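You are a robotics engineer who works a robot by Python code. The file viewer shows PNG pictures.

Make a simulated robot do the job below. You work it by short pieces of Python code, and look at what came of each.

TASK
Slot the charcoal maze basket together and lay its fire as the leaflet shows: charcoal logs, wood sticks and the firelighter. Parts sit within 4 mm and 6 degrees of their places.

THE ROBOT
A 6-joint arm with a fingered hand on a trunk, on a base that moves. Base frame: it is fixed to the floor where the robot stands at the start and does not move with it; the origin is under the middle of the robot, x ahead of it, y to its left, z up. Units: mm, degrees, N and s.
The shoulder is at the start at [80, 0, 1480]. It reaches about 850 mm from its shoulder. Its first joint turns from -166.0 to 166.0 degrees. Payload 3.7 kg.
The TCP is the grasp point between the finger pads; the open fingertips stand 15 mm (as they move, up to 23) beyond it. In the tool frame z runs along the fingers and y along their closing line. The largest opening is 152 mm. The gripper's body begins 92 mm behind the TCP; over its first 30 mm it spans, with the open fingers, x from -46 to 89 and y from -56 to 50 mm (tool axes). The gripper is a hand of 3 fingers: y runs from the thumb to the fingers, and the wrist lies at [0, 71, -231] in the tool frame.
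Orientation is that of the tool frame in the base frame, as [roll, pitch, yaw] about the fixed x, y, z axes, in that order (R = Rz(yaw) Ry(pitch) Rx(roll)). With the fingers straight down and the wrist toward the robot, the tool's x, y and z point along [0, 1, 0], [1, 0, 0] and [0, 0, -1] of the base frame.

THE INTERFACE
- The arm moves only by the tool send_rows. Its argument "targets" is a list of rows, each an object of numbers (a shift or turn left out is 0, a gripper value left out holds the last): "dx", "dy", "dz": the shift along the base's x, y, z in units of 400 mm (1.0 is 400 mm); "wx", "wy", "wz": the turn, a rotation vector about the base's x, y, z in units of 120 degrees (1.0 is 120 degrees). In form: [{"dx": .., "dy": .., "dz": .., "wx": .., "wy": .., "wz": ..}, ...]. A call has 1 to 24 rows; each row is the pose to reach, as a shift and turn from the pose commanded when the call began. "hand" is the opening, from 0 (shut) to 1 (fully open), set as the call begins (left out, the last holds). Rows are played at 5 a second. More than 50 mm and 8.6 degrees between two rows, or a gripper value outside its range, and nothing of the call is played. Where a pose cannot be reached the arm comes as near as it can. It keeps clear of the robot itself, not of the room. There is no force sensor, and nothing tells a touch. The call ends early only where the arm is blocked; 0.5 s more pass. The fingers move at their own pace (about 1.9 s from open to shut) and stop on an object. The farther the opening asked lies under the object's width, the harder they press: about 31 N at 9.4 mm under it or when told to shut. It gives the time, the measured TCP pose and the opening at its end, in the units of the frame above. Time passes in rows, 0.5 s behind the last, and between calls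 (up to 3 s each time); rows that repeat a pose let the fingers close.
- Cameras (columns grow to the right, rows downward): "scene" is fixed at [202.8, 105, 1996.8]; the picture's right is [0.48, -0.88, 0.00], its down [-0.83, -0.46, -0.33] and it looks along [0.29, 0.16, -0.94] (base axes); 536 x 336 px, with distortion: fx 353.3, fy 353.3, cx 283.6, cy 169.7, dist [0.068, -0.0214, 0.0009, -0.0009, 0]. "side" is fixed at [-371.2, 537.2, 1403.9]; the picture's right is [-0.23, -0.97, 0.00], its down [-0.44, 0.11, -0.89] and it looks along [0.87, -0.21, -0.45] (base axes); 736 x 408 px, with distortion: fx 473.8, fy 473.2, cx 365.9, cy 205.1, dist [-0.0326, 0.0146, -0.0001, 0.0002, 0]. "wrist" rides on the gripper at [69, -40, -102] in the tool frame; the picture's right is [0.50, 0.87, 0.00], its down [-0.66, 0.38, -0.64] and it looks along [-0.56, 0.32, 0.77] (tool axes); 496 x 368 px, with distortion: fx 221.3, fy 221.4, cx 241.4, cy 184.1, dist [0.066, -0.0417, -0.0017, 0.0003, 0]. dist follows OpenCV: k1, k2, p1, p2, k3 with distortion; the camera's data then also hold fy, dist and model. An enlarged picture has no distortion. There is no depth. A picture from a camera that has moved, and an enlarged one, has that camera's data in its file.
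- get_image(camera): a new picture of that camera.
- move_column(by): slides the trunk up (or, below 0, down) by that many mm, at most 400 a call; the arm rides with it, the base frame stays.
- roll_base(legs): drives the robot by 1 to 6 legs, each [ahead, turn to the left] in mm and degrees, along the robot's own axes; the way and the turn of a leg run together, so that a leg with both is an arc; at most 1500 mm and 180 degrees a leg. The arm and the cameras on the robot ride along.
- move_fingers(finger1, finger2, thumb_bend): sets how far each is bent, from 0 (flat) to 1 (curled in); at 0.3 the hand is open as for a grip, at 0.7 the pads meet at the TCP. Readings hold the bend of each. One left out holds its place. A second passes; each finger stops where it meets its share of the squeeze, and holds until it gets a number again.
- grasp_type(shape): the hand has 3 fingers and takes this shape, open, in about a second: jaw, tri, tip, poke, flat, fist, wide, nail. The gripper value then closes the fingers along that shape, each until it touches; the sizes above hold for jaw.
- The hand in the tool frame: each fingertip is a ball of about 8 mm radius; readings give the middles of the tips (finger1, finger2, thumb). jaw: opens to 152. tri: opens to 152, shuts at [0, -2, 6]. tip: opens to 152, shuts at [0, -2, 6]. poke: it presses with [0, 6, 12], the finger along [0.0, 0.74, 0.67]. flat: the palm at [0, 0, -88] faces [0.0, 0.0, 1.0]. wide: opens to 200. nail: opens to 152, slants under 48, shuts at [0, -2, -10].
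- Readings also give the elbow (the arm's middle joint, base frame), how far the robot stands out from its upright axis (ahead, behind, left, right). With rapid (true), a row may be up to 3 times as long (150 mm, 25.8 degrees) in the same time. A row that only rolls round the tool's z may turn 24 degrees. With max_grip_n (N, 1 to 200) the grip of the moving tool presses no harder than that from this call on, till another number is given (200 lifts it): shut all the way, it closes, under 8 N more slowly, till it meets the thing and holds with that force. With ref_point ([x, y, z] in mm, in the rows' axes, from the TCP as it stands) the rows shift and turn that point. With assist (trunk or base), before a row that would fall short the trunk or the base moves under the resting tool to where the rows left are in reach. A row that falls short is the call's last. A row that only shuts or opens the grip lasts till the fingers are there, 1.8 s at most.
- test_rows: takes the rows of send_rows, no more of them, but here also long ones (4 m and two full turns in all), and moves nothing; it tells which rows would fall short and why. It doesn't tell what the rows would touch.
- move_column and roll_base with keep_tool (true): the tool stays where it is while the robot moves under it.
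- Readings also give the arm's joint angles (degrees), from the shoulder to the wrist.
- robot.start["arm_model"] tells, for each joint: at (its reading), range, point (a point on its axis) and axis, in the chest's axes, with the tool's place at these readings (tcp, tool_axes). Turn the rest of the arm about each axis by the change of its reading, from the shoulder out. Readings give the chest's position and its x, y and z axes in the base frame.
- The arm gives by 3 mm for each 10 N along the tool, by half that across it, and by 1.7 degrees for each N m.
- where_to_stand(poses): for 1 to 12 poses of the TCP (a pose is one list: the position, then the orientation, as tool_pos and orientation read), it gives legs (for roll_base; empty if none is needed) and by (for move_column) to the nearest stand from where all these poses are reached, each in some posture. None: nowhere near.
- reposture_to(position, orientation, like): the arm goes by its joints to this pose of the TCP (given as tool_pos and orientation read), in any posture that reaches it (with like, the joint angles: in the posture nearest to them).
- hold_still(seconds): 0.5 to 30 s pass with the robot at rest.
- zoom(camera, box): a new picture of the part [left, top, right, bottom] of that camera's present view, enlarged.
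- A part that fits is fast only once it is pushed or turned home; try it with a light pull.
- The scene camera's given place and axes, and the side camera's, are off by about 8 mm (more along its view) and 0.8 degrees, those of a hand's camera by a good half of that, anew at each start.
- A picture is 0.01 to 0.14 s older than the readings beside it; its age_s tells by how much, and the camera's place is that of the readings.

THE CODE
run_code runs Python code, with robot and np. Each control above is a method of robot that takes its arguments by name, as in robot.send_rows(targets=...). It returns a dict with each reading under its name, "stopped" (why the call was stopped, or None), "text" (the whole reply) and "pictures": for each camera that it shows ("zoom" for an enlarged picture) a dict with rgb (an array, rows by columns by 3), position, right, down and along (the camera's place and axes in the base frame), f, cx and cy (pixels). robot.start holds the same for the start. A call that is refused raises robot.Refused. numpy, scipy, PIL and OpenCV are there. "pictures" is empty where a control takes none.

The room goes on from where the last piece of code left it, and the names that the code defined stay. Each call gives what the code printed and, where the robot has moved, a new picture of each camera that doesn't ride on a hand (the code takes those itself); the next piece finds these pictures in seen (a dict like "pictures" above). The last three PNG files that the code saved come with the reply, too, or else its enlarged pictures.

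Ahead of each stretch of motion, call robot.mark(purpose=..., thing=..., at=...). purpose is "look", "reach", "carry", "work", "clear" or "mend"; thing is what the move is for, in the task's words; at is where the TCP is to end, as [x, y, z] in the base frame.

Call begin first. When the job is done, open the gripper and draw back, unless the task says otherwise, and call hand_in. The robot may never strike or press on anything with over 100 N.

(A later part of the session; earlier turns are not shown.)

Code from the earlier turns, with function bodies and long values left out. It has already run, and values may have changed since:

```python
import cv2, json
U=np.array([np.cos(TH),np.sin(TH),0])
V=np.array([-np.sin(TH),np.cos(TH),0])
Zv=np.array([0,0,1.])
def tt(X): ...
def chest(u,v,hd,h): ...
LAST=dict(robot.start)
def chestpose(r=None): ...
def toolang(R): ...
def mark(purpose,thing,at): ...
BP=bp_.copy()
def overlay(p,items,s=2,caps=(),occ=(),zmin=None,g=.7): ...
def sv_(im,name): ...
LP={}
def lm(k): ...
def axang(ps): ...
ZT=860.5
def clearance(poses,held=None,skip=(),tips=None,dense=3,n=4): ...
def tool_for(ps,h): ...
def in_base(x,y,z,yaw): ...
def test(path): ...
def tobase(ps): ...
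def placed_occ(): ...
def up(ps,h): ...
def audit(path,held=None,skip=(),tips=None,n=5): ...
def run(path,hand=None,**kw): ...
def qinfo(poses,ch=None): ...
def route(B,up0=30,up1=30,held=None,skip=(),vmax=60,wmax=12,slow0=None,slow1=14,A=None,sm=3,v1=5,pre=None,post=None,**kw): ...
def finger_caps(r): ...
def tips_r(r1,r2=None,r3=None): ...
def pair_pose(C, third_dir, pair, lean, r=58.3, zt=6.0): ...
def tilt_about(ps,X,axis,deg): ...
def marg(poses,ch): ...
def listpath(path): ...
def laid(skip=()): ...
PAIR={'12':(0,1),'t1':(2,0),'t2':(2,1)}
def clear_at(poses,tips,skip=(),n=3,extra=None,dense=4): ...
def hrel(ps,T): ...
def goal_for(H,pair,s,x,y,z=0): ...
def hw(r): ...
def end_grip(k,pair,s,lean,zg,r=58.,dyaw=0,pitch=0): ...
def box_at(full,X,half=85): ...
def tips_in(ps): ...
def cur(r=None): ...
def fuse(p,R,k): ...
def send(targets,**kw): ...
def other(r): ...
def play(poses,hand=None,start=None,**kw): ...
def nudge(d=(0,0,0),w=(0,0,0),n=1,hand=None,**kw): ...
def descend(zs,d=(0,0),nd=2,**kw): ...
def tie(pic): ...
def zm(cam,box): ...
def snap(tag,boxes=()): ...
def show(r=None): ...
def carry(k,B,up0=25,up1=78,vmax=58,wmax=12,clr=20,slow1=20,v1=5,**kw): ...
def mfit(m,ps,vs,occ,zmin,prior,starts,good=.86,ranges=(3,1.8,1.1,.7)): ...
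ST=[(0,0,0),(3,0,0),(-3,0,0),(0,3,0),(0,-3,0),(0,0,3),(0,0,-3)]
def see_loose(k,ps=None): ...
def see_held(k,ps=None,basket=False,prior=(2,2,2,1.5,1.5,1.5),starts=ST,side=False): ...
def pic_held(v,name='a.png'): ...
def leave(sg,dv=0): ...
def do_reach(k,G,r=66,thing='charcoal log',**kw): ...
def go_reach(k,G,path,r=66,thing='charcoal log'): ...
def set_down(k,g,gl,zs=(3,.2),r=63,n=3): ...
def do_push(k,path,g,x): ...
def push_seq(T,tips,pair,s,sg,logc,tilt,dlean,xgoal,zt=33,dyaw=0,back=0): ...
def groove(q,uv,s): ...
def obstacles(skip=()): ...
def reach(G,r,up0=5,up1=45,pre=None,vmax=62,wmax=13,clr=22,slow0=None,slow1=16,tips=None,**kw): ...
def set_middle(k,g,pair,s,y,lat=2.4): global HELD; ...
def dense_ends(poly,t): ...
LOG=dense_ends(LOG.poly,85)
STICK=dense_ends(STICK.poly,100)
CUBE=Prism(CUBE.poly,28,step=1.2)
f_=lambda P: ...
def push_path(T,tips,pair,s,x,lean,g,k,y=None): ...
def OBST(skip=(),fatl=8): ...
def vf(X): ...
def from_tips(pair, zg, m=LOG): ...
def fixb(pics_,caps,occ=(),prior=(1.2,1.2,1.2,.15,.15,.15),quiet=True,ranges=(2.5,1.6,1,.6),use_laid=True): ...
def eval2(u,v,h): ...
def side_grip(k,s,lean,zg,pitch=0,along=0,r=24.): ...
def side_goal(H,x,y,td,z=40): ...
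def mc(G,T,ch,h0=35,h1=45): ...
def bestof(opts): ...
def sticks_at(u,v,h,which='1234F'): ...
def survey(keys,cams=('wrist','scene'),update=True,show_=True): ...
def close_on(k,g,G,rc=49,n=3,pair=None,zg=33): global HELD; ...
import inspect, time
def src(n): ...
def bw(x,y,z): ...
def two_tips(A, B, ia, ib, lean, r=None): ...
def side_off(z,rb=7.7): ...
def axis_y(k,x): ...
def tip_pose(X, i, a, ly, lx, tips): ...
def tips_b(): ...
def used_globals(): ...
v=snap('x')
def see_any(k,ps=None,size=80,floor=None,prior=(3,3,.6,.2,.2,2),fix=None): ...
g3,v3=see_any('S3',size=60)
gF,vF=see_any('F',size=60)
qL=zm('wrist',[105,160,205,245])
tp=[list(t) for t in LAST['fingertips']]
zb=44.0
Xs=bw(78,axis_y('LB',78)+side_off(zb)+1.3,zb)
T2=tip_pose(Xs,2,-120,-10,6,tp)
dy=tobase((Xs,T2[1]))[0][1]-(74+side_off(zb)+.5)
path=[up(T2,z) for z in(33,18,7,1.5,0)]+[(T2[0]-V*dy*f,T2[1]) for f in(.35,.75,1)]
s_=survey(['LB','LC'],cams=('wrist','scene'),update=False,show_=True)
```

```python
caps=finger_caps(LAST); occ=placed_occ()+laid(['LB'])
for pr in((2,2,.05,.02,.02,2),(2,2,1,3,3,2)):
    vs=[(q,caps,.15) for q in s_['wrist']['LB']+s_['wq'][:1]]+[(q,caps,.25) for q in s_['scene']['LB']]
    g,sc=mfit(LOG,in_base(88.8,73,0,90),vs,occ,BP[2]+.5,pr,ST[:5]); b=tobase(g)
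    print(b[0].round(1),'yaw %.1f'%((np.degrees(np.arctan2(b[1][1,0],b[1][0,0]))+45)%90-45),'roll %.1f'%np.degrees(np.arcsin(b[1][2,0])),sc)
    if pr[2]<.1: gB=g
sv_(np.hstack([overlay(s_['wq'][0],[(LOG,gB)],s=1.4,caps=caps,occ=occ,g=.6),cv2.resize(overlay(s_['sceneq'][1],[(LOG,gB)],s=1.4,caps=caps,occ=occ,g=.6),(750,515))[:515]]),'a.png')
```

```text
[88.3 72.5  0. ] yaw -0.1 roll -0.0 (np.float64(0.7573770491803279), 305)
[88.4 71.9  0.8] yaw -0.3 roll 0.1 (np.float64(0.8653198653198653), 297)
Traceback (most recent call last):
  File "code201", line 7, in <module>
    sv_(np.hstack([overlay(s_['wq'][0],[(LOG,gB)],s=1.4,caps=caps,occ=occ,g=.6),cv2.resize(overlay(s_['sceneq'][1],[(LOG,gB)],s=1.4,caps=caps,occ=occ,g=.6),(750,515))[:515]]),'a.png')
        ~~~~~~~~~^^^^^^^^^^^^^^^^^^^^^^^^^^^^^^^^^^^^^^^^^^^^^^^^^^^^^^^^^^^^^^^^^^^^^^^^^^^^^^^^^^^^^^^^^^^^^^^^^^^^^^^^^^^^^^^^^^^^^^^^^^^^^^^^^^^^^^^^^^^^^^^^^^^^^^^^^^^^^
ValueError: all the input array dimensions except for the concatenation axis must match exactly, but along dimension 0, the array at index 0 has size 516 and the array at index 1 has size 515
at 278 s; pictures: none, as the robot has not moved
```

```python
LP['LB']=in_base(88.4,72.3,0,90-.2)
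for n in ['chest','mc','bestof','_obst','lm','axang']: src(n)
print({k:(tt(LP[k][0]).round(1).tolist(),round(axang(LP[k]),1)) for k in LP if k[0]!='L'})
print('t1 on S3')
for lean in(4,8,11,14):
  for r2 in(8,14,22):
    G=end_grip('S3','t1',1,lean,12,r=67); print(lean,r2,round(toolang(G[1])),clear_at([G,up(G,60)],tips_r(71,r2,71),skip=['S3'],n=5),qinfo([G,up(G,100)]))
print('12 on S3')
for lean in(20,28):
  for r3 in(30,42):
    G=end_grip('S3','12',1,lean,13,r=67); print(lean,r3,round(toolang(G[1])),clear_at([G,up(G,60)],tips_r(71,71,r3),skip=['S3'],n=4),qinfo([G,up(G,100)]))
print(LAST['text'][:1500])
```

```text
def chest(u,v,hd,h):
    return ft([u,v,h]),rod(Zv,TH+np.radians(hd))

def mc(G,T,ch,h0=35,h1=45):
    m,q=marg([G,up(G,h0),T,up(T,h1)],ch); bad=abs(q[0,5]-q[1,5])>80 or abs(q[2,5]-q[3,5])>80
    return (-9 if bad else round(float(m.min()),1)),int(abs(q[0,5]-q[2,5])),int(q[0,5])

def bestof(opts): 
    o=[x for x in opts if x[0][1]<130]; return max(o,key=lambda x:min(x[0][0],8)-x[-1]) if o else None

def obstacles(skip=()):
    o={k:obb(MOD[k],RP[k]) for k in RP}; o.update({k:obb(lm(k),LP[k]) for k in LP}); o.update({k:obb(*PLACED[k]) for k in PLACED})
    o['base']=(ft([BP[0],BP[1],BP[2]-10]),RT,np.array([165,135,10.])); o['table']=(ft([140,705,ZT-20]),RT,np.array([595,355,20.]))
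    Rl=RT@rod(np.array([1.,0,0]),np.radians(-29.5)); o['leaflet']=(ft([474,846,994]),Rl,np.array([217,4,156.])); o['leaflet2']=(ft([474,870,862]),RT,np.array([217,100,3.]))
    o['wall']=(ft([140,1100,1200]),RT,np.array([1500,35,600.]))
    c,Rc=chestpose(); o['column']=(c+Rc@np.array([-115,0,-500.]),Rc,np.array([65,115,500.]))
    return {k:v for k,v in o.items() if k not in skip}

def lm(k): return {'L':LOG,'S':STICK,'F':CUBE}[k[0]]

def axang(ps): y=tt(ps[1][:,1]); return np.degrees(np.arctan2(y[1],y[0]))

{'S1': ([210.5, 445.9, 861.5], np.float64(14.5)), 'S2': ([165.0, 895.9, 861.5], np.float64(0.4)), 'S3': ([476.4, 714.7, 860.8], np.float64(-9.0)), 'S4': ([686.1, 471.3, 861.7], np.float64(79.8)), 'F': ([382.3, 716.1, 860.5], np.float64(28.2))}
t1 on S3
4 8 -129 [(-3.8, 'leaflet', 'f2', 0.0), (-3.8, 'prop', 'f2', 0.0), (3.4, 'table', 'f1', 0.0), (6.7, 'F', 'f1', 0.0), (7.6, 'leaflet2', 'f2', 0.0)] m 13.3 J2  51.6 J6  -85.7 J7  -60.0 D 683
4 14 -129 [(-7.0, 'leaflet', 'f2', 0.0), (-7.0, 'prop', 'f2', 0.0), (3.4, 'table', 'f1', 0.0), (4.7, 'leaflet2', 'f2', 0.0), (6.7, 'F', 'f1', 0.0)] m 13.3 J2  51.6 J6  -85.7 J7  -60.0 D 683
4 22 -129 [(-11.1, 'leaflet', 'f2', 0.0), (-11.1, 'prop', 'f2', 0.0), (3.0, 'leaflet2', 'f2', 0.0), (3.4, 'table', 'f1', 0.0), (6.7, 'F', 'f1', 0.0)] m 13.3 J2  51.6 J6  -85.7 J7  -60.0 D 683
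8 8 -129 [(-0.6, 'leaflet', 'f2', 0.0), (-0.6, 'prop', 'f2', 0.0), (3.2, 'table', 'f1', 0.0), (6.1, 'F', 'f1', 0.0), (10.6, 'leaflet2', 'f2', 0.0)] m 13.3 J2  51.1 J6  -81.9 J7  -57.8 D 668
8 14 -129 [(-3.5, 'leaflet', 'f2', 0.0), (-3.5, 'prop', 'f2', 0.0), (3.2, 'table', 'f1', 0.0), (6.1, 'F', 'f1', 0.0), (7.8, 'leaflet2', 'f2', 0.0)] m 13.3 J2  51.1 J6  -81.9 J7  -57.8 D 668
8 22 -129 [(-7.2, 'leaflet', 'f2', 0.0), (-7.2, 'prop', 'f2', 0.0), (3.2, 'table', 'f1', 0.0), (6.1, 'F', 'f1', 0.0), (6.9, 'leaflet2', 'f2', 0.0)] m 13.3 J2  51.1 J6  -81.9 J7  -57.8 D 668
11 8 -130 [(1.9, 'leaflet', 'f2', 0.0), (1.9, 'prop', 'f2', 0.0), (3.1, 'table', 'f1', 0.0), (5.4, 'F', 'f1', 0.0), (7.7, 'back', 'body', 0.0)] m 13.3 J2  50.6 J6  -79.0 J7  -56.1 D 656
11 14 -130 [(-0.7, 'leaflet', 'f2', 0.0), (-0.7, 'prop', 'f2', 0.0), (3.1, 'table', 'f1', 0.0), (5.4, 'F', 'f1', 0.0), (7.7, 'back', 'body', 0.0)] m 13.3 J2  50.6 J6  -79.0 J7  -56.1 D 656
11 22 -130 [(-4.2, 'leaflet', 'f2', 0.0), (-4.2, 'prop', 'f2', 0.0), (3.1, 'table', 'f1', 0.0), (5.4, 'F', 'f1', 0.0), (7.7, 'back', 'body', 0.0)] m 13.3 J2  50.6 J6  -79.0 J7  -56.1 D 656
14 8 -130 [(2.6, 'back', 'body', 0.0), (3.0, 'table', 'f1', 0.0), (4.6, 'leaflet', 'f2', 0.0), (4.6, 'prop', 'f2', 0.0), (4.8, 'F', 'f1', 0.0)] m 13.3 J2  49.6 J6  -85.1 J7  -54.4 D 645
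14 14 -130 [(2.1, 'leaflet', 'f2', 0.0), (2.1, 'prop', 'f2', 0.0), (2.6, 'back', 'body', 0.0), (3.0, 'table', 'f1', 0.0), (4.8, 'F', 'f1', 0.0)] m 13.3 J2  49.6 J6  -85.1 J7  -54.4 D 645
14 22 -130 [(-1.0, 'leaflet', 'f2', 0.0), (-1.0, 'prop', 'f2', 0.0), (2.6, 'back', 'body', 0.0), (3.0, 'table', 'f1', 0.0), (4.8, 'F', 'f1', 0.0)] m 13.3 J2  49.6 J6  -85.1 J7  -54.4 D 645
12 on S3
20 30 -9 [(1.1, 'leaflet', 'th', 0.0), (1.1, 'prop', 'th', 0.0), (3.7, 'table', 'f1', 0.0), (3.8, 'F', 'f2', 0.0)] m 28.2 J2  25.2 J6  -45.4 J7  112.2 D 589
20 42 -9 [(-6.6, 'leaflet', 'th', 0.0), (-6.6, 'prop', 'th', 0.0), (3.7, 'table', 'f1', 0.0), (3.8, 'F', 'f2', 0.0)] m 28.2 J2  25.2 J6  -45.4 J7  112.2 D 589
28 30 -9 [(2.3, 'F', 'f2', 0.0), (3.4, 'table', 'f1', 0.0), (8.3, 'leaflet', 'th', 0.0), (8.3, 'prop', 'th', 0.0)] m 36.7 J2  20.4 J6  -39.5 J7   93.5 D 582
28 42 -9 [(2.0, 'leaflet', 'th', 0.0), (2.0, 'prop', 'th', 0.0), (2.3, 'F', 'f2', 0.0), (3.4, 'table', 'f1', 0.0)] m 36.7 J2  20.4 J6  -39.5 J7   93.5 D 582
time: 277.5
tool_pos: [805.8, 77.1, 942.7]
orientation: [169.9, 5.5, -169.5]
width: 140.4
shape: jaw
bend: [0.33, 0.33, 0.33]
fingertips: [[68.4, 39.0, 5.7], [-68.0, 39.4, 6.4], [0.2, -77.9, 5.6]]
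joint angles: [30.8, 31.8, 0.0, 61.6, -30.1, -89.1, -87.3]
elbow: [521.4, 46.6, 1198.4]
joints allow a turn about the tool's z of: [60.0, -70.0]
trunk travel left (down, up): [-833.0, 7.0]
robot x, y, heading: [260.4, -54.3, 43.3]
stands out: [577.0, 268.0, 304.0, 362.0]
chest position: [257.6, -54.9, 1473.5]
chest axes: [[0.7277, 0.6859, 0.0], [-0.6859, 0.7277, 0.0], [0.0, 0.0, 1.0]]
at 278 s; pictures: none, as the robot has not moved
```

```python
PLC={'fr':(0,-74),'re':(0,74),'L':(-94.6,-37),'R':(94.6,37)}
def stick_opts():
    out=[]
    for k in('S1','S2','S3','S4'):
        for pr in('12','t1','t2'):
            for sp in(1,-1):
                for l in(5,12,20,28):
                    G=end_grip(k,pr,sp,l,12,r=67); H=hrel(LP[k],G); cp=clear_at([G,up(G,50)],tips_r(71),skip=[k,'table'],n=1,dense=2)[0]
                    if cp[0]<3: continue
                    for nm in('fr','re'):
                        for s in(1,-1):
                            T=tool_for(goal_for(H,pr,s,*PLC[nm],40),H); c=min(clear_at([T,up(T,40)],tips_r(r_) if r_==71 else tips_r(*[67 if i in PAIR[pr] else r_ for i in range(3)]),skip=[k,'LG','LC','LE','LH','LI','LB'],n=1,dense=2)[0] for r_ in(71,59 if pr=='12' else 45))
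                            if c[0]>2: out.append(dict(k=k,to=nm,how=(pr,sp,l,s),G=G,T=T,c=(cp[0],c[0]),cost=l*.05))
        for s in(1,-1):
            for l in(-8,0,10,16):
                for pt in(-15,-8,0,8,15):
                    G=side_grip(k,s,l,13,pt); H=hrel(LP[k],G); cp=clear_at([G,up(G,50)],tips_r(34),skip=[k,'table'],n=1,dense=2)[0]
                    if cp[0]<3: continue
                    for nm in('L','R'):
                        for td in(0,180):
                            T=tool_for(side_goal(H,*PLC[nm],td),H); c=clear_at([T,up(T,40)],tips_r(27),skip=[k,'LE','LD','LF','LB'],n=1,dense=2)[0]
                            out.append(dict(k=k,to=nm,how=('side',s,l,pt,td),G=G,T=T,c=(cp[0],c[0],c[1],c[2]),cost=abs(l)*.05+abs(pt)*.15))
    return out
t0=time.time(); SO=stick_opts(); print(len(SO),time.time()-t0)
for nm in('L','R'):
    for td in(0,180):
        for l in(-8,0,10,16): print(nm,td,l,[o['c'][1:] for o in SO if o['k']=='S2' and o['to']==nm and o['how'][1:]==(1,l,0,td)])
def best_at(ch):
    out={}
    for o in SO:
        if o['c'][1]<-4: continue
        m,dj,j7=mc(o['G'],o['T'],ch)
        if dj>130 or m<0: continue
        key=(o['k'],o['to'],'pos' if j7>0 else 'neg'); sc=min(m,8)-o['cost']
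        if sc>out.get(key,(-99,))[0]: out[key]=(round(sc,1),m,o['how'],o['c'][:2])
    return out
for nm,ch in(('now',chestpose()),('now-100',chest(211.8,153.5,91.6,1373)),('deep',chest(245,322,67,1473)),('deep-100',chest(245,322,67,1373))):
    print(nm)
    for k_,v_ in sorted(best_at(ch).items()): print('   ',k_,v_)
```

```text
586 1.824079990386963
L 0 -8 [(-5.6, 'dfront', 'th')]
L 0 0 [(-1.9, 'dfront', 'th')]
L 0 10 []
L 0 16 []
L 180 -8 [(-5.4, 'left', 'th')]
L 180 0 [(-1.3, 'left', 'th')]
L 180 10 []
L 180 16 []
R 0 -8 [(-5.4, 'right', 'th')]
R 0 0 [(-1.2, 'right', 'th')]
R 0 10 []
R 0 16 []
R 180 -8 [(-5.9, 'drear', 'th')]
R 180 0 [(-2.3, 'drear', 'th')]
R 180 10 []
R 180 16 []
now
    ('S1', 'fr', 'neg') (-0.7, 0.3, ('t1', 1, 20, 1), (20.1, 11.8))
    ('S1', 're', 'neg') (6.6, 9.9, ('t2', -1, 28, -1), (22.3, 9.8))
    ('S4', 'L', 'neg') (5.0, 6.2, ('side', -1, 0, 8, 0), (6.6, -2.0))
    ('S4', 'R', 'neg') (5.8, 9.4, ('side', -1, 0, 15, 0), (5.3, -1.5))
now-100
    ('S4', 'L', 'neg') (2.9, 3.4, ('side', -1, 10, 0, 0), (4.9, -2.5))
    ('S4', 'R', 'neg') (8.0, 18.6, ('side', -1, 0, 0, 0), (10.1, -1.2))
deep
    ('S2', 'R', 'neg') (8.0, 10.0, ('side', 1, 0, 0, 0), (6.7, -1.2))
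    ('S4', 'R', 'neg') (8.0, 13.9, ('side', -1, 0, 0, 0), (10.1, -1.2))
    ('S4', 're', 'neg') (1.9, 2.5, ('t1', -1, 12, 1), (5.5, 18.0))
deep-100
    ('S2', 'R', 'neg') (6.3, 8.8, ('side', 1, 10, 8, 0), (18.7, 4.3))
    ('S2', 're', 'neg') (-1.0, 0.4, ('t1', 1, 28, 1), (21.0, 10.0))
    ('S4', 'R', 'neg') (8.0, 9.9, ('side', -1, 0, 0, 0), (10.1, -1.2))
at 278 s; pictures: none, as the robot has not moved
```

```python
ch=chestpose()
print('S3 side, pick clearance')
for s in(1,-1):
  for l in(-10,0,10,20):
    for pt in(-12,0,12):
        G=side_grip('S3',s,l,13,pt); H=hrel(LP['S3'],G); line=''
        for nm in('L','R'):
            for td in(0,180):
                T=tool_for(side_goal(H,*PLC[nm],td),H); m,q=marg([T,up(T,45)],ch); line+=' %s%d m%.0f/%d'%(nm,td,m.min(),q[0,5])
        m,q=marg([G,up(G,90)],ch)
        print(s,l,pt,clear_at([G,up(G,90)],tips_r(32),skip=['S3','table','prop','leaflet2'],n=2),'m %.0f J7 %d |'%(m.min(),q[0,5]),line)
print('S1')
for pr,sp,s in(('t1',1,1),('t2',-1,-1),('12',1,1),('12',-1,-1),('t1',-1,-1),('t2',1,1)):
    for l in(5,12,20,28):
        G=end_grip('S1',pr,sp,l,12,r=67); H=hrel(LP['S1'],G); line=''
        for nm in('fr','re'):
            T=tool_for(goal_for(H,pr,s,*PLC[nm],40),H); line+=' | %s %s c%.0f'%(nm,qinfo([T,up(T,45)]),clear_at([T],tips_r(71),skip=['S1','LG','LC','LE','LH','LI','LB'],n=1)[0][0])
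        print(pr,sp,l,qinfo([G,up(G,35)]),line)
```

```text
S3 side, pick clearance
1 -10 -12 [(7.0, 'leaflet', 'th', 0.0), (14.9, 'base', 'f1', 0.0)] m -16 J7 138 |  L0 m9/-120 L180 m-21/71 R0 m28/-134 R180 m-6/46
1 -10 0 [(6.3, 'leaflet', 'th', 0.0), (18.6, 'base', 'f1', 0.0)] m -9 J7 147 |  L0 m13/-122 L180 m-17/64 R0 m19/-132 R180 m-4/42
1 -10 12 [(4.7, 'leaflet', 'th', 0.0), (17.3, 'F', 'f2', 0.0)] m -6 J7 163 |  L0 m5/-124 L180 m-10/55 R0 m7/-129 R180 m-3/37
1 0 -12 [(10.3, 'base', 'f1', 0.0), (19.1, 'leaflet', 'th', 0.0)] m -7 J7 125 |  L0 m6/-109 L180 m-23/70 R0 m34/-127 R180 m-16/45
1 0 0 [(14.0, 'base', 'f1', 0.0), (18.3, 'leaflet', 'th', 0.0)] m -1 J7 140 |  L0 m14/-114 L180 m-20/63 R0 m25/-127 R180 m-6/35
1 0 12 [(16.3, 'leaflet', 'th', 0.0), (18.0, 'base', 'f1', 0.0)] m 3 J7 155 |  L0 m9/-119 L180 m-16/53 R0 m13/-126 R180 m-4/30
1 10 -12 [(4.6, 'base', 'f1', 0.0), (14.5, 'back', 'f1', 0.0)] m -1 J7 118 |  L0 m4/-97 L180 m-24/69 R0 m30/-117 R180 m-27/45
1 10 0 [(9.2, 'base', 'f1', 0.0), (15.8, 'back', 'f1', 0.2)] m 5 J7 132 |  L0 m12/-106 L180 m-23/61 R0 m28/-119 R180 m-18/34
1 10 12 [(13.8, 'base', 'f1', 0.0), (17.4, 'back', 'f1', 0.2)] m 9 J7 143 |  L0 m11/-113 L180 m-20/51 R0 m17/-120 R180 m-12/23
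1 20 -12 [(-3.3, 'back', 'body', 0.0), (-1.8, 'base', 'f1', 0.0)] m 2 J7 107 |  L0 m4/-85 L180 m-24/66 R0 m27/-104 R180 m-38/46
1 20 0 [(1.0, 'back', 'body', 0.0), (3.9, 'base', 'f1', 0.0)] m 8 J7 114 |  L0 m11/-97 L180 m-24/58 R0 m28/-109 R180 m-31/35
1 20 12 [(1.1, 'back', 'body', 0.0), (9.0, 'base', 'f1', 0.0)] m 11 J7 120 |  L0 m13/-106 L180 m-23/48 R0 m19/-113 R180 m-25/24
-1 -10 -12 [(4.1, 'back', 'th', 0.0), (7.9, 'base', 'th', 0.0)] m -33 J7 -26 |  L0 m5/-123 L180 m-11/55 R0 m8/-128 R180 m-3/37
-1 -10 0 [(5.4, 'back', 'th', 0.0), (8.6, 'base', 'th', 0.0)] m -27 J7 -17 |  L0 m13/-121 L180 m-17/64 R0 m19/-132 R180 m-4/42
-1 -10 12 [(6.7, 'back', 'th', 0.0), (8.7, 'base', 'th', 0.0)] m -24 J7 -7 |  L0 m9/-120 L180 m-21/71 R0 m28/-134 R180 m-6/46
-1 0 -12 [(11.6, 'back', 'th', 0.0), (14.4, 'base', 'th', 0.0)] m -46 J7 -26 |  L0 m9/-118 L180 m-16/53 R0 m14/-125 R180 m-4/30
-1 0 0 [(13.3, 'back', 'th', 0.2), (15.1, 'base', 'th', 0.0)] m -40 J7 -17 |  L0 m14/-114 L180 m-20/62 R0 m25/-126 R180 m-7/35
-1 0 12 [(14.4, 'leaflet', 'f1', 0.0), (14.9, 'back', 'th', 0.0)] m -38 J7 -7 |  L0 m6/-109 L180 m-23/70 R0 m34/-126 R180 m-17/44
-1 10 -12 [(12.9, 'leaflet', 'body', 0.0), (19.1, 'base', 'th', 0.0)] m -59 J7 -26 |  L0 m11/-113 L180 m-20/51 R0 m17/-120 R180 m-13/23
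-1 10 0 [(9.0, 'leaflet', 'body', 0.0), (19.6, 'base', 'th', 0.0)] m -54 J7 -17 |  L0 m12/-105 L180 m-23/61 R0 m28/-119 R180 m-19/34
-1 10 12 [(0.4, 'leaflet', 'body', 0.0), (19.9, 'base', 'th', 0.0)] m -52 J7 -7 |  L0 m4/-96 L180 m-24/69 R0 m30/-116 R180 m-28/45
-1 20 -12 [(-30.4, 'leaflet', 'body', 0.0), (22.2, 'base', 'th', 0.0)] m -72 J7 -28 |  L0 m13/-106 L180 m-23/48 R0 m18/-112 R180 m-26/24
-1 20 0 [(-33.9, 'leaflet', 'body', 0.0), (22.5, 'base', 'th', 0.0)] m -68 J7 -18 |  L0 m11/-97 L180 m-24/58 R0 m28/-109 R180 m-31/35
-1 20 12 [(-41.5, 'leaflet', 'body', 0.0), (22.8, 'base', 'th', 0.0)] m -66 J7 -8 |  L0 m4/-85 L180 m-24/66 R0 m27/-103 R180 m-39/46
S1
t1 1 5 m -0.3 J2  -7.9 J6 -115.3 J7  -64.1 D 437  | fr m 12.2 J2   5.1 J6 -102.8 J7 -102.0 D 443 c-5 | re m 14.5 J2  27.8 J6 -100.5 J7  -86.4 D 544 c21
t1 1 12 m  4.9 J2 -12.9 J6 -110.1 J7  -59.9 D 418  | fr m 15.9 J2   1.3 J6  -99.1 J7 -101.5 D 423 c-2 | re m 16.7 J2  22.6 J6  -98.3 J7  -86.4 D 519 c18
t1 1 20 m 12.3 J2 -18.7 J6 -102.7 J7  -54.4 D 400  | fr m 21.2 J2  -2.9 J6  -93.8 J7 -101.3 D 405 c12 | re m 20.5 J2  17.1 J6  -94.5 J7  -85.6 D 495 c14
t1 1 28 m 21.2 J2 -24.7 J6  -93.8 J7  -47.8 D 390  | fr m 25.1 J2  -6.9 J6  -87.3 J7 -102.1 D 393 c10 | re m 25.7 J2  12.0 J6  -89.3 J7  -84.4 D 474 c10
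t2 -1 5 m 24.7 J2 -24.2 J6  -83.6 J7 -114.8 D 390  | fr m -0.7 J2  -6.6 J6  -80.6 J7 -170.9 D 394 c21 | re m 16.2 J2  12.3 J6  -80.5 J7 -152.4 D 476 c-5
t2 -1 12 m 23.6 J2 -19.0 J6  -91.4 J7 -120.7 D 400  | fr m -0.2 J2  -3.1 J6  -86.3 J7 -169.3 D 404 c18 | re m 15.1 J2  16.8 J6  -85.2 J7 -153.0 D 493 c-2
t2 -1 20 m 16.0 J2 -13.2 J6  -99.0 J7 -126.3 D 416  | fr m -0.5 J2   1.1 J6  -91.8 J7 -168.6 D 422 c14 | re m 14.1 J2  22.2 J6  -89.2 J7 -153.5 D 518 c12
t2 -1 28 m  9.9 J2  -7.5 J6 -105.1 J7 -130.8 D 439  | fr m -1.3 J2   5.4 J6  -96.1 J7 -168.5 D 445 c10 | re m 13.6 J2  28.3 J6  -91.8 J7 -153.2 D 546 c10
12 1 5 m 16.8 J2 -24.3 J6  -54.1 J7  152.2 D 399  | fr m 27.6 J2   0.5 J6  -87.4 J7  122.9 D 430 c-5 | re m 31.6 J2  17.1 J6  -73.2 J7  135.5 D 503 c21
12 1 12 m 26.2 J2 -28.7 J6  -45.9 J7  140.1 D 398  | fr m 30.1 J2  -1.9 J6  -84.9 J7  117.1 D 428 c-2 | re m 35.6 J2  13.4 J6  -69.2 J7  130.3 D 493 c18
12 1 20 m 27.3 J2 -33.0 J6  -39.8 J7  117.5 D 403  | fr m 32.0 J2  -4.1 J6  -83.0 J7  109.6 D 430 c12 | re m 41.7 J2   9.6 J6  -64.6 J7  122.4 D 486 c14
12 1 28 m 29.9 J2 -36.1 J6  -41.9 J7   91.1 D 416  | fr m 32.7 J2  -5.6 J6  -82.3 J7  101.6 D 439 c10 | re m 49.5 J2   6.4 J6  -60.5 J7  112.4 D 485 c10
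12 -1 5 m -28.5 J2  -5.4 J6 -143.5 J7  -16.7 D 454  | fr m -21.8 J2  12.8 J6 -136.8 J7  -61.3 D 484 c20 | re m -17.4 J2  35.7 J6 -132.4 J7  -38.0 D 580 c-5
12 -1 12 m -33.3 J2  -0.9 J6 -148.3 J7  -16.6 D 477  | fr m -23.8 J2  16.4 J6 -138.8 J7  -60.7 D 506 c18 | re m -16.6 J2  42.2 J6 -131.6 J7  -31.3 D 605 c-2
12 -1 20 m -37.3 J2   4.3 J6 -152.3 J7  -16.5 D 507  | fr m -25.6 J2  20.9 J6 -140.6 J7  -59.3 D 533 c14 | re m -8.8 J2  51.9 J6 -123.8 J7  -30.4 D 635 c12
12 -1 28 m -39.8 J2   9.5 J6 -154.8 J7  -15.8 D 538  | fr m -26.8 J2  25.0 J6 -141.8 J7  -55.9 D 562 c10 | re m -15.8 J2  51.7 J6 -130.8 J7  -31.8 D 666 c10
t1 -1 5 m  9.7 J2 -17.7 J6 -105.3 J7   89.3 D 407  | fr m -16.2 J2  10.3 J6 -131.2 J7   74.2 D 467 c20 | re m  0.5 J2  26.3 J6 -114.5 J7   83.8 D 537 c-5
t1 -1 12 m  5.9 J2 -13.5 J6 -109.1 J7   97.5 D 415  | fr m -18.0 J2  12.9 J6 -133.0 J7   78.9 D 476 c18 | re m -1.0 J2  30.8 J6 -116.0 J7   87.2 D 553 c-2
t1 -1 20 m  1.5 J2  -8.5 J6 -113.5 J7  105.1 D 432  | fr m -19.7 J2  16.2 J6 -134.7 J7   83.6 D 491 c14 | re m -1.5 J2  36.2 J6 -116.5 J7   90.1 D 575 c12
t1 -1 28 m -2.3 J2  -3.4 J6 -117.3 J7  111.2 D 454  | fr m -20.8 J2  19.9 J6 -135.8 J7   87.5 D 510 c10 | re m  0.3 J2  42.8 J6 -114.7 J7   90.8 D 600 c10
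t2 1 5 m -12.8 J2  -3.7 J6 -127.8 J7   42.9 D 452  | fr m -29.7 J2  19.6 J6 -144.7 J7   14.5 D 509 c-5 | re m -9.6 J2  42.3 J6 -124.6 J7   22.4 D 598 c22
t2 1 12 m -9.2 J2  -8.3 J6 -124.2 J7   37.4 D 433  | fr m -28.4 J2  16.4 J6 -143.4 J7   10.8 D 492 c-2 | re m -11.0 J2  36.5 J6 -126.0 J7   21.0 D 576 c19
t2 1 20 m -4.5 J2 -13.3 J6 -119.5 J7   29.7 D 416  | fr m -26.3 J2  13.1 J6 -141.3 J7    6.0 D 476 c12 | re m -10.3 J2  31.1 J6 -125.3 J7   18.0 D 554 c15
t2 1 28 m  0.6 J2 -18.1 J6 -114.4 J7   20.4 D 406  | fr m -23.6 J2  10.2 J6 -138.6 J7    0.6 D 466 c10 | re m -8.3 J2  26.0 J6 -123.3 J7   14.0 D 536 c10
at 278 s; pictures: none, as the robot has not moved
```

```python
c_,Rc_=chestpose()
def chh(h): return (np.array([c_[0],c_[1],h]),Rc_)
for h in(1380,1340,1300,1260):
  for l in(10,16):
    for pt in(-12,-8,0,8,12):
        G=side_grip('S2',1,l,13,pt); H=hrel(LP['S2'],G); T=tool_for(side_goal(H,*PLC['R'],0),H)
        m,q=marg([G,up(G,35)],chh(h))
        if m.min()>0 and q[0,5]<0: print(h,l,pt,qinfo([G,up(G,35)],chh(h)),'m%.0f'%m.min(),clear_at([G],tips_r(33),skip=['S2'],n=2),'| R',qinfo([T,up(T,45)],chh(h)),clear_at([T],tips_r(27),skip=['S2','LF','LB'],n=2))
print('F')
def cube_grip(ps,pair,third,lean,pitch,zg,r=25.):
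    C=ps[0]+Zv*zg; G=pair_pose(C,third,pair,lean,r); d=np.cos(np.radians(third))*U+np.sin(np.radians(third))*V
    return tilt_about(G,C,d,pitch)
FP=in_base(-100,74,40,0)
for pair,third in(('12',90),('t1',90),('t2',-90),('t2',90),('t1',-90),('12',-90)):
    for lean in(0,10,20):
        for pt in(0,10,18):
            sgn=1 if third>0 else -1
            T=cube_grip(FP,pair,third,lean,pt*sgn,19); H=hrel(FP,T); best=[]
            for r3 in(45,60,80):
                tp=tips_r(*[27 if i in PAIR[pair] else r3 for i in range(3)]); best.append((clear_at([T,up(T,30)],tp,skip=['F','LI'],n=2),r3))
            m,q=marg([T,up(T,45)],None)
            if m.min()>0: print(pair,third,lean,pt,'m%.0f J7 %d'%(m.min(),q[0,5]),max(best,key=lambda b:b[0][0][0]))
```

```text
1340 16 8 m  1.8 J2  44.0 J6  -41.9 J7 -165.9 D 587 m2 [(-5.1, 'table', 'f2', 0.0), (19.2, 'leaflet', 'body', 0.0)] | R m 21.9 J2  23.2 J6  -93.1 J7 -137.6 D 459 [(7.3, 'right', 'th', 0.0), (11.5, 'back', 'f2', 0.0)]
1340 16 12 m  3.6 J2  44.6 J6  -41.8 J7 -162.4 D 590 m2 [(-7.0, 'table', 'f2', 0.0), (28.2, 'leaflet', 'body', 0.0)] | R m 21.3 J2  25.0 J6  -93.7 J7 -138.9 D 471 [(7.2, 'right', 'th', 0.0), (7.7, 'back', 'f2', 0.0)]
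1300 10 12 m  0.3 J2  50.9 J6  -52.3 J7 -168.2 D 589 m0 [(-4.7, 'table', 'f2', 0.0), (30.3, 'leaflet', 'body', 0.0)] | R m 12.7 J2  30.8 J6 -102.3 J7 -146.1 D 464 [(4.2, 'right', 'th', 0.0), (9.7, 'back', 'f2', 0.0)]
F
12 90 0 0 m17 J7 151 ([(-7.1, 'left', 'f2', 0.0), (10.8, 'back', 'th', 0.2)], 45)
12 90 0 10 m18 J7 149 ([(-2.8, 'left', 'f2', 0.0), (10.8, 'back', 'th', 0.2)], 45)
12 90 0 18 m18 J7 148 ([(0.6, 'left', 'f2', 0.0), (10.8, 'back', 'th', 0.2)], 45)
12 90 10 0 m20 J7 145 ([(-8.4, 'left', 'f2', 0.0), (9.9, 'back', 'th', 0.0)], 45)
12 90 10 10 m22 J7 144 ([(-3.8, 'left', 'f2', 0.0), (9.9, 'back', 'th', 0.0)], 45)
12 90 10 18 m21 J7 143 ([(-0.0, 'left', 'f2', 0.0), (6.9, 'drear', 'f1', 0.0)], 45)
12 90 20 0 m15 J7 134 ([(-10.0, 'left', 'f2', 0.0), (8.7, 'drear', 'f1', 0.0)], 45)
12 90 20 10 m19 J7 135 ([(-4.8, 'left', 'f2', 0.0), (4.2, 'drear', 'f1', 0.0)], 45)
12 90 20 18 m22 J7 136 ([(-0.7, 'left', 'f2', 0.0), (-0.2, 'drear', 'f1', 0.0)], 45)
t1 90 0 0 m0 J7 -82 ([(-7.1, 'left', 'f1', 0.0), (10.8, 'back', 'f2', 0.2)], 45)
t1 90 10 0 m4 J7 -80 ([(-8.4, 'left', 'f1', 0.0), (9.9, 'back', 'f2', 0.0)], 45)
t1 90 10 10 m2 J7 -85 ([(-3.8, 'left', 'f1', 0.0), (9.9, 'back', 'f2', 0.0)], 45)
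t1 90 10 18 m1 J7 -88 ([(-0.0, 'left', 'f1', 0.0), (8.2, 'drear', 'th', 0.0)], 45)
t1 90 20 0 m11 J7 -76 ([(-10.0, 'left', 'f1', 0.0), (9.0, 'drear', 'f1', 0.0)], 45)
t1 90 20 10 m8 J7 -81 ([(-4.8, 'left', 'f1', 0.0), (5.9, 'drear', 'th', 0.0)], 45)
t1 90 20 18 m6 J7 -85 ([(-0.7, 'left', 'f1', 0.0), (0.6, 'drear', 'th', 0.0)], 45)
t2 -90 0 0 m24 J7 -137 ([(-7.1, 'left', 'f2', 0.0), (10.3, 'LD', 'f1', 0.0)], 45)
t2 -90 0 10 m27 J7 -142 ([(-2.8, 'left', 'f2', 0.0), (10.3, 'LD', 'f1', 0.0)], 45)
t2 -90 0 18 m25 J7 -145 ([(0.6, 'left', 'f2', 0.0), (10.3, 'LD', 'f1', 0.0)], 45)
t2 -90 10 0 m23 J7 -140 ([(-8.4, 'left', 'f2', 0.0), (9.6, 'drear', 'f1', 0.0)], 45)
t2 -90 10 10 m20 J7 -145 ([(-3.8, 'left', 'f2', 0.0), (9.6, 'drear', 'f1', 0.0)], 45)
t2 -90 10 18 m19 J7 -148 ([(-0.0, 'left', 'f2', 0.0), (8.2, 'back', 'th', 0.0)], 45)
t2 -90 20 0 m18 J7 -142 ([(-10.0, 'left', 'f2', 0.0), (8.6, 'back', 'f2', 0.0)], 45)
t2 -90 20 10 m16 J7 -147 ([(-4.8, 'left', 'f2', 0.0), (5.9, 'back', 'th', 0.0)], 45)
t2 -90 20 18 m15 J7 -150 ([(-0.7, 'left', 'f2', 0.0), (0.6, 'back', 'th', 0.0)], 45)
t1 -90 0 0 m5 J7 94 ([(-4.2, 'left', 'th', 0.0), (10.3, 'LD', 'f2', 0.0)], 45)
t1 -90 0 10 m3 J7 93 ([(-0.2, 'left', 'th', 0.0), (10.3, 'LD', 'f2', 0.0)], 45)
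t1 -90 0 18 m2 J7 91 ([(2.3, 'left', 'th', 0.0), (10.3, 'LD', 'f2', 0.0)], 45)
t1 -90 10 0 m1 J7 100 ([(-4.4, 'left', 'th', 0.0), (9.6, 'drear', 'f2', 0.0)], 45)
t1 -90 10 10 m0 J7 97 ([(-0.5, 'left', 'th', 0.0), (9.6, 'drear', 'f2', 0.0)], 45)
at 278 s; pictures: none, as the robot has not moved
```

```python
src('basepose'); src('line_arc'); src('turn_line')
def after(ahead,turn,h):
    u0,v0,hd=211.8,153.5,91.6; a=np.radians(turn); ch_=ahead*np.sinc(a/2/np.pi); d=np.radians(hd)+a/2
    return chest(u0+ch_*np.cos(d)-3*np.cos(np.radians(hd+turn)),v0+ch_*np.sin(d)-3*np.sin(np.radians(hd+turn)),hd+turn,h)
J={}
J['S2']=[]
for l in(10,14):
  for pt in(0,4):
    G=side_grip('S2',1,l,14,pt); J['S2'].append((G,tool_for(side_goal(hrel(LP['S2'],G),*PLC['R'],0),hrel(LP['S2'],G)),(l,pt)))
J['S3']=[]
for l in(22,28):
    G=end_grip('S3','12',1,l,13,r=67); H=hrel(LP['S3'],G); J['S3'].append((G,tool_for(goal_for(H,'12',1,0,74,40),H),l))
J['F']=[]
for l in(0,8):
    G=cube_grip(LP['F'],'12',118.2,l,15,20); J['F'].append((G,cube_grip(FP,'12',90,l,15,20),l))
rs_=[]
for ah in range(60,221,20):
  for tn in range(-45,1,9):
    for h in(1473,1430,1390,1350):
        ch=after(ah,tn,h); o={}
        for k in J:
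            o[k]=max((lambda r_:(r_[0] if r_[1]<130 else -9,r_[2],x[2]))(mc(x[0],x[1],ch,h0=35 if k=='S2' else 90,h1=45)) for x in J[k])
        rs_.append((min(v[0] for v in o.values()),ah,tn,h,o))
for x in sorted(rs_,key=lambda x:-x[0])[:14]: print(x)
```

```text
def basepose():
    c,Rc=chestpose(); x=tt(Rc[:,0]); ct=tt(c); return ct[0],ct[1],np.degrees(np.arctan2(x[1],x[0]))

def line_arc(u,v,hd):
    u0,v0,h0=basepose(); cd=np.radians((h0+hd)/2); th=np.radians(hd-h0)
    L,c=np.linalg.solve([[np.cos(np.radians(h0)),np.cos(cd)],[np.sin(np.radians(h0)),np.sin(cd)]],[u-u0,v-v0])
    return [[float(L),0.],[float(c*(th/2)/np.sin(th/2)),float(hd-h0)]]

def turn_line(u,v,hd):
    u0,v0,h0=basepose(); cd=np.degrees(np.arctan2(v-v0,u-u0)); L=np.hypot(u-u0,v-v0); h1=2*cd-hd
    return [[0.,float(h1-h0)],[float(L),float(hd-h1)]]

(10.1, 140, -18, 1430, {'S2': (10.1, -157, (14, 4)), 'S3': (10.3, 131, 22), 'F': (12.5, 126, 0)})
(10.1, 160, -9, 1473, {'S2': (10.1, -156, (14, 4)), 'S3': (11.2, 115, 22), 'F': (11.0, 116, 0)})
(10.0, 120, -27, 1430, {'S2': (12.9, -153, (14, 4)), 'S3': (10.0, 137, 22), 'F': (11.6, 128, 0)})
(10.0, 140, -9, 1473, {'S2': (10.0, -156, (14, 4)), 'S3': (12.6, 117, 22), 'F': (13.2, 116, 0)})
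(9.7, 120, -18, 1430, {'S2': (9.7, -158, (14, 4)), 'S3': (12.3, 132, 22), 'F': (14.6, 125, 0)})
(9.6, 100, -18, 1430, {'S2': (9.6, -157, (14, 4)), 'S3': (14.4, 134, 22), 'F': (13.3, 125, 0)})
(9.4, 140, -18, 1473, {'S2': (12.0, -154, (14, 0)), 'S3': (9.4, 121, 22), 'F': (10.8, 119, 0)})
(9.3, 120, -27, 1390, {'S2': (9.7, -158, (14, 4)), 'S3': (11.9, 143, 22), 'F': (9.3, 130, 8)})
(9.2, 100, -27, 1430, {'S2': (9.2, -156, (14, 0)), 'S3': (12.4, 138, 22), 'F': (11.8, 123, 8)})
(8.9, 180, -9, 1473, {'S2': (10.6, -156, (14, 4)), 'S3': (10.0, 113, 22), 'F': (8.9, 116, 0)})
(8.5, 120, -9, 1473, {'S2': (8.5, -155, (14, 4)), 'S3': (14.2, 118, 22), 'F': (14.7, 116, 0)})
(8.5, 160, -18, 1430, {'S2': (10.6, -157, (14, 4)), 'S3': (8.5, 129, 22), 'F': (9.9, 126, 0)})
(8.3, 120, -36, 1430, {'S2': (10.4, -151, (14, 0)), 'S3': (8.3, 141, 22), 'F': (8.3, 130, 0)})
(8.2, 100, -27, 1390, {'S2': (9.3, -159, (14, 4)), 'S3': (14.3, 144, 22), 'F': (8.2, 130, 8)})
at 278 s; pictures: none, as the robot has not moved
```

```python
for al in(-15,15):
  for l in(-6,-3,0):
    for pt in(0,4,7):
        G=side_grip('S4',-1,l,13.5,pt,along=al); H=hrel(LP['S4'],G); T=tool_for(side_goal(H,*PLC['L'],0),H)
        print(al,l,pt,qinfo([G,up(G,35)]),clear_at([G,up(G,80)],tips_r(34),skip=['S4'],n=2),'|',qinfo([T,up(T,45)]),[c[:3] for c in clear_at([T,up(T,40)],tips_r(28),skip=['S4'],n=4)])
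```

```text
-15 -6 0 m 31.5 J2  34.9 J6  -59.0 J7 -126.9 D 598 [(3.0, 'table', 'th', 0.0), (10.2, 'front', 'f1', 0.0)] | m 14.8 J2  -5.8 J6 -100.2 J7 -120.3 D 394 [(2.0, 'LE', 'th'), (3.7, 'dfront', 'th'), (4.6, 'left', 'f1'), (7.3, 'LD', 'f2')]
-15 -6 4 m 36.8 J2  32.2 J6  -58.1 J7 -130.4 D 590 [(3.0, 'table', 'th', 0.0), (10.2, 'front', 'f1', 0.0)] | m 18.3 J2  -8.4 J6  -96.7 J7 -119.3 D 385 [(2.0, 'LE', 'th'), (4.1, 'left', 'f1'), (4.9, 'dfront', 'th'), (6.2, 'front', 'f1')]
-15 -6 7 m 35.5 J2  30.4 J6  -57.0 J7 -132.6 D 584 [(3.0, 'table', 'th', 0.0), (10.1, 'base', 'f1', 0.0)] | m 21.2 J2 -10.3 J6  -93.8 J7 -118.7 D 379 [(2.0, 'LE', 'th'), (4.1, 'left', 'f1'), (4.2, 'front', 'f1'), (5.8, 'dfront', 'th')]
-15 -3 0 m 37.3 J2  32.5 J6  -58.7 J7 -125.3 D 592 [(4.5, 'table', 'th', 0.0), (7.4, 'front', 'f1', 0.0)] | m 15.8 J2  -6.7 J6  -99.2 J7 -117.9 D 393 [(3.2, 'LE', 'th'), (3.3, 'left', 'f1'), (4.3, 'dfront', 'th'), (6.2, 'LD', 'f2')]
-15 -3 4 m 38.7 J2  30.0 J6  -57.4 J7 -128.2 D 584 [(4.5, 'table', 'th', 0.0), (7.4, 'front', 'f1', 0.2)] | m 19.3 J2  -9.3 J6  -95.7 J7 -116.6 D 384 [(3.1, 'left', 'f1'), (3.2, 'LE', 'th'), (5.5, 'dfront', 'th'), (5.7, 'front', 'f1')]
-15 -3 7 m 37.6 J2  28.2 J6  -56.1 J7 -130.0 D 578 [(3.5, 'table', 'f1', 0.0), (7.8, 'front', 'f1', 0.0)] | m 21.0 J2 -11.3 J6  -92.7 J7 -115.7 D 378 [(2.2, 'LE', 'f1'), (2.5, 'left', 'f1'), (3.9, 'front', 'f1'), (6.4, 'dfront', 'th')]
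-15 0 0 m 41.5 J2  30.3 J6  -58.0 J7 -123.2 D 586 [(4.7, 'front', 'f1', 0.0), (6.0, 'table', 'f1', 0.0)] | m 16.7 J2  -7.6 J6  -98.3 J7 -115.4 D 393 [(2.1, 'left', 'f1'), (4.2, 'LE', 'f1'), (5.1, 'dfront', 'th'), (5.2, 'LD', 'f2')]
-15 0 4 m 40.9 J2  27.9 J6  -56.5 J7 -125.5 D 578 [(3.9, 'table', 'f1', 0.0), (4.7, 'front', 'f1', 0.2)] | m 20.2 J2 -10.2 J6  -94.8 J7 -113.7 D 384 [(1.5, 'left', 'f1'), (2.5, 'LE', 'f1'), (5.3, 'front', 'f1'), (6.4, 'dfront', 'th')]
-15 0 7 m 40.0 J2  26.2 J6  -55.1 J7 -127.1 D 573 [(2.3, 'table', 'f1', 0.0), (5.1, 'front', 'f1', 0.0)] | m 21.0 J2 -12.2 J6  -91.8 J7 -112.5 D 378 [(0.9, 'left', 'f1'), (1.2, 'LE', 'f1'), (3.2, 'front', 'f1'), (7.4, 'dfront', 'th')]
15 -6 0 m 13.3 J2  41.1 J6  -54.9 J7 -117.1 D 613 [(3.0, 'table', 'th', 0.0), (17.3, 'base', 'f1', 0.0)] | m 14.0 J2  -1.2 J6 -101.0 J7 -118.1 D 413 [(2.4, 'LD', 'th'), (4.1, 'dfront', 'th'), (4.6, 'left', 'f1'), (6.9, 'LE', 'f1')]
15 -6 4 m 21.0 J2  37.4 J6  -54.9 J7 -121.4 D 605 [(3.0, 'table', 'th', 0.0), (16.0, 'base', 'f1', 0.0)] | m 17.2 J2  -3.8 J6  -97.8 J7 -117.0 D 403 [(2.4, 'LD', 'th'), (2.9, 'dfront', 'th'), (4.1, 'left', 'f1'), (5.2, 'LE', 'f1')]
15 -6 7 m 30.1 J2  35.1 J6  -54.2 J7 -125.7 D 599 [(3.0, 'table', 'th', 0.0), (15.0, 'base', 'f1', 0.0)] | m 20.0 J2  -5.8 J6  -95.0 J7 -116.2 D 396 [(2.1, 'dfront', 'th'), (2.4, 'LD', 'th'), (4.0, 'LE', 'f1'), (4.1, 'left', 'f1')]
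15 -3 0 m 13.3 J2  38.1 J6  -55.5 J7 -112.3 D 607 [(4.5, 'table', 'th', 0.0), (16.0, 'base', 'f1', 0.0)] | m 14.9 J2  -2.1 J6 -100.1 J7 -115.9 D 412 [(3.3, 'left', 'f1'), (3.6, 'LD', 'th'), (4.6, 'dfront', 'th'), (5.9, 'LE', 'f1')]
15 -3 4 m 30.1 J2  34.8 J6  -54.9 J7 -120.6 D 599 [(4.5, 'table', 'th', 0.0), (14.6, 'base', 'f1', 0.0)] | m 18.2 J2  -4.7 J6  -96.8 J7 -114.5 D 402 [(3.1, 'left', 'f1'), (3.4, 'dfront', 'th'), (3.6, 'LD', 'th'), (4.2, 'LE', 'f1')]
15 -3 7 m 36.0 J2  32.7 J6  -53.9 J7 -123.4 D 593 [(3.5, 'table', 'f1', 0.0), (13.3, 'base', 'f1', 0.0)] | m 20.9 J2  -6.7 J6  -94.1 J7 -113.5 D 395 [(2.5, 'dfront', 'th'), (2.5, 'left', 'f1'), (3.0, 'LE', 'f1'), (3.6, 'LD', 'th')]
15 0 0 m 25.4 J2  35.6 J6  -55.6 J7 -113.9 D 602 [(6.0, 'table', 'f1', 0.0), (14.6, 'base', 'f1', 0.0)] | m 15.7 J2  -2.8 J6  -99.3 J7 -113.7 D 412 [(2.1, 'left', 'f1'), (4.8, 'LD', 'th'), (4.9, 'LE', 'f1'), (5.5, 'dfront', 'th')]
15 0 4 m 35.4 J2  32.6 J6  -54.5 J7 -118.4 D 594 [(3.9, 'table', 'f1', 0.0), (12.9, 'base', 'f1', 0.0)] | m 19.0 J2  -5.5 J6  -96.0 J7 -112.0 D 402 [(1.5, 'left', 'f1'), (3.2, 'LE', 'f1'), (4.2, 'dfront', 'th'), (4.8, 'LD', 'th')]
15 0 7 m 40.2 J2  30.6 J6  -53.3 J7 -120.6 D 588 [(2.3, 'table', 'f1', 0.0), (11.8, 'base', 'f1', 0.0)] | m 21.6 J2  -7.4 J6  -93.4 J7 -110.6 D 395 [(0.9, 'left', 'f1'), (2.1, 'LE', 'f1'), (3.2, 'dfront', 'th'), (4.8, 'LD', 'th')]
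at 278 s; pictures: none, as the robot has not moved
```

```python
SG=dict(s=-1,lean=-5,zg=14.5,pitch=2,along=-14)
G=side_grip('S4',**SG); G=(G[0]-G[1][:,1]*-1.5,G[1])
p,R=cur(); lift=[(p+V*1.5+Zv*3,R),(p+V*2+Zv*16,R),(p+V*1+Zv*38,R),(p-V*4+U*4+Zv*52,R)]
print(clearance(lift,tips=LAST['fingertips'],n=4))
path=route(G,up0=2,up1=70,A=lift[-1],vmax=60,wmax=12,slow1=18,tips=tips_r(60),ob=OBST(),clr=20)
audit(lift+path,tips=tips_r(78),n=4); print(clear_at([lift[-1]]+path,tips_r(33),n=4)); listpath(path)
for r_ in(78,60,45,33): print(r_,clear_at([lift[-1]]+path[:4],tips_r(r_),n=2))
print([ (G[1].T@Zv).round(2)],[(LP['S4'][1].T@(G[0]+G[1]@np.array(t)-LP['S4'][0])).round(1) for t in tips_r(33)])
```

```text
[(-4.7, 'hand', 'LB', 0), (5.7, 'hand', 'back', 1), (9.7, 'hand', 'LI', 0), (16.3, 'hand', 'LC', 0)]
14 rows; margin/jump [8.6, 9.2] J2min 29.7 max lean 12 | every row is in reach
    [(-10.9, 'hand', 'base', 13), (-5.1, 'hand', 'LB', 0), (-1.7, 'hand', 'front', 10), (5.4, 'hand', 'back', 1)]
[(4.7, 'table', 'th', 10.0), (5.7, 'S4', 'f1', 9.8), (8.0, 'front', 'f1', 10.0), (11.0, 'base', 'f1', 10.0)]
[495. 637. 996.] -120 11 [ 33.  31.  74. -30. -98. -96.]
[520. 613. 996.] -118 10 [  38.   30.   76.  -30.  -96. -102.]
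[560. 579. 995.] -114 9 [  44.   30.   76.  -29.  -91. -111.]
[603. 540. 991.] -110 8 [  50.   30.   74.  -27.  -85. -120.]
[651. 507. 985.] -105 7 [  57.   33.   68.  -24.  -77. -129.]
[677. 467. 961.] -101 6 [  62.   33.   63.  -22.  -68. -136.]
[677. 459. 931.] -100 5 [  63.   32.   58.  -22.  -62. -135.]
[677. 458. 914.] -100 5 [  63.   33.   53.  -23.  -58. -133.]
[677. 458. 896.] -100 5 [  63.   34.   46.  -25.  -53. -131.]
[677. 458. 883.] -100 5 [  63.   35.   40.  -26.  -49. -128.]
78 [(18.7, 'right', 'th', 2.2), (23.2, 'back', 'th', 0.0)]
60 [(21.3, 'back', 'th', 0.0), (21.7, 'right', 'th', 2.8)]
45 [(22.0, 'back', 'th', 0.0), (23.9, 'right', 'th', 3.2)]
33 [(23.9, 'back', 'th', 0.0), (24.7, 'right', 'th', 3.5)]
[array([-0.03,  0.09, -1.  ])] [array([-23.9, -42.6,  15.6]), array([-23.9,  14.5,  17.6]), array([ 25.4, -13.9,  12.3])]
at 278 s; pictures: scene, side
```

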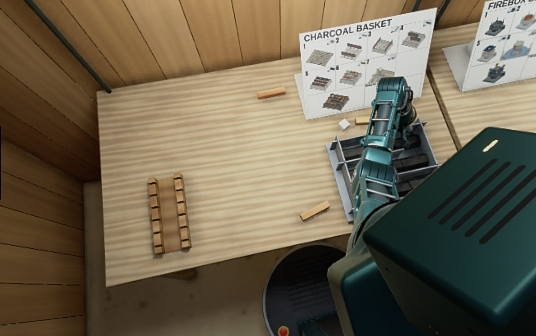

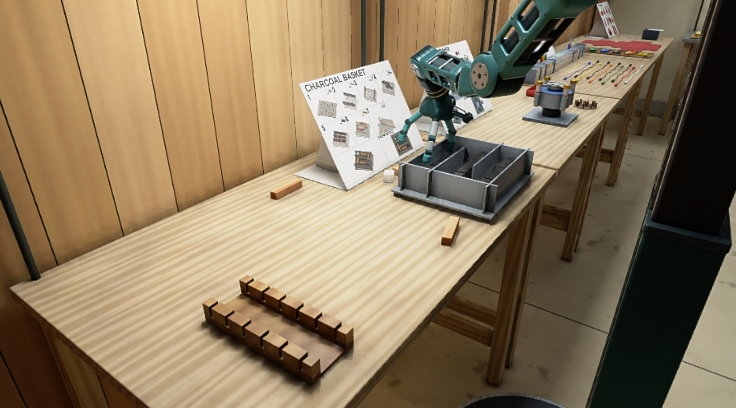

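```python
mark('clear','charcoal log',lift[-1][0]); run(lift)
mark('reach','wood stick',G[0]); run(path,hand=hw(35)); show()
g,v=see_any('S4',size=70); print(tips_in(g))
sv_(overlay(v['full'],[(STICK,g)],caps=v['caps']),'a.png'); pic_held(v,'b.png')
```

```text
t 281.3 tcp [676.7 457.5 883.3] (read-est [ 0.  -1.5  0.7] ) a -100.2 lean [-4.5, 2.9] w 53.2 r [34.  34.9 35. ] q [63.4, 34.5, 0.0, 42.9, -25.7, -50.5, -129.2]
S4 seen at [687.4 470.7 861.4] d [ 1.4 -0.6 -0.3] ang 80.1 dyaw 0.3 score 0.84 155
[[-25.7, -44.7, 16.2], [-26.5, 15.5, 19.3], [25.4, -14.9, 11.9]]
at 281 s; pictures: scene, side, a.png, b.png
```

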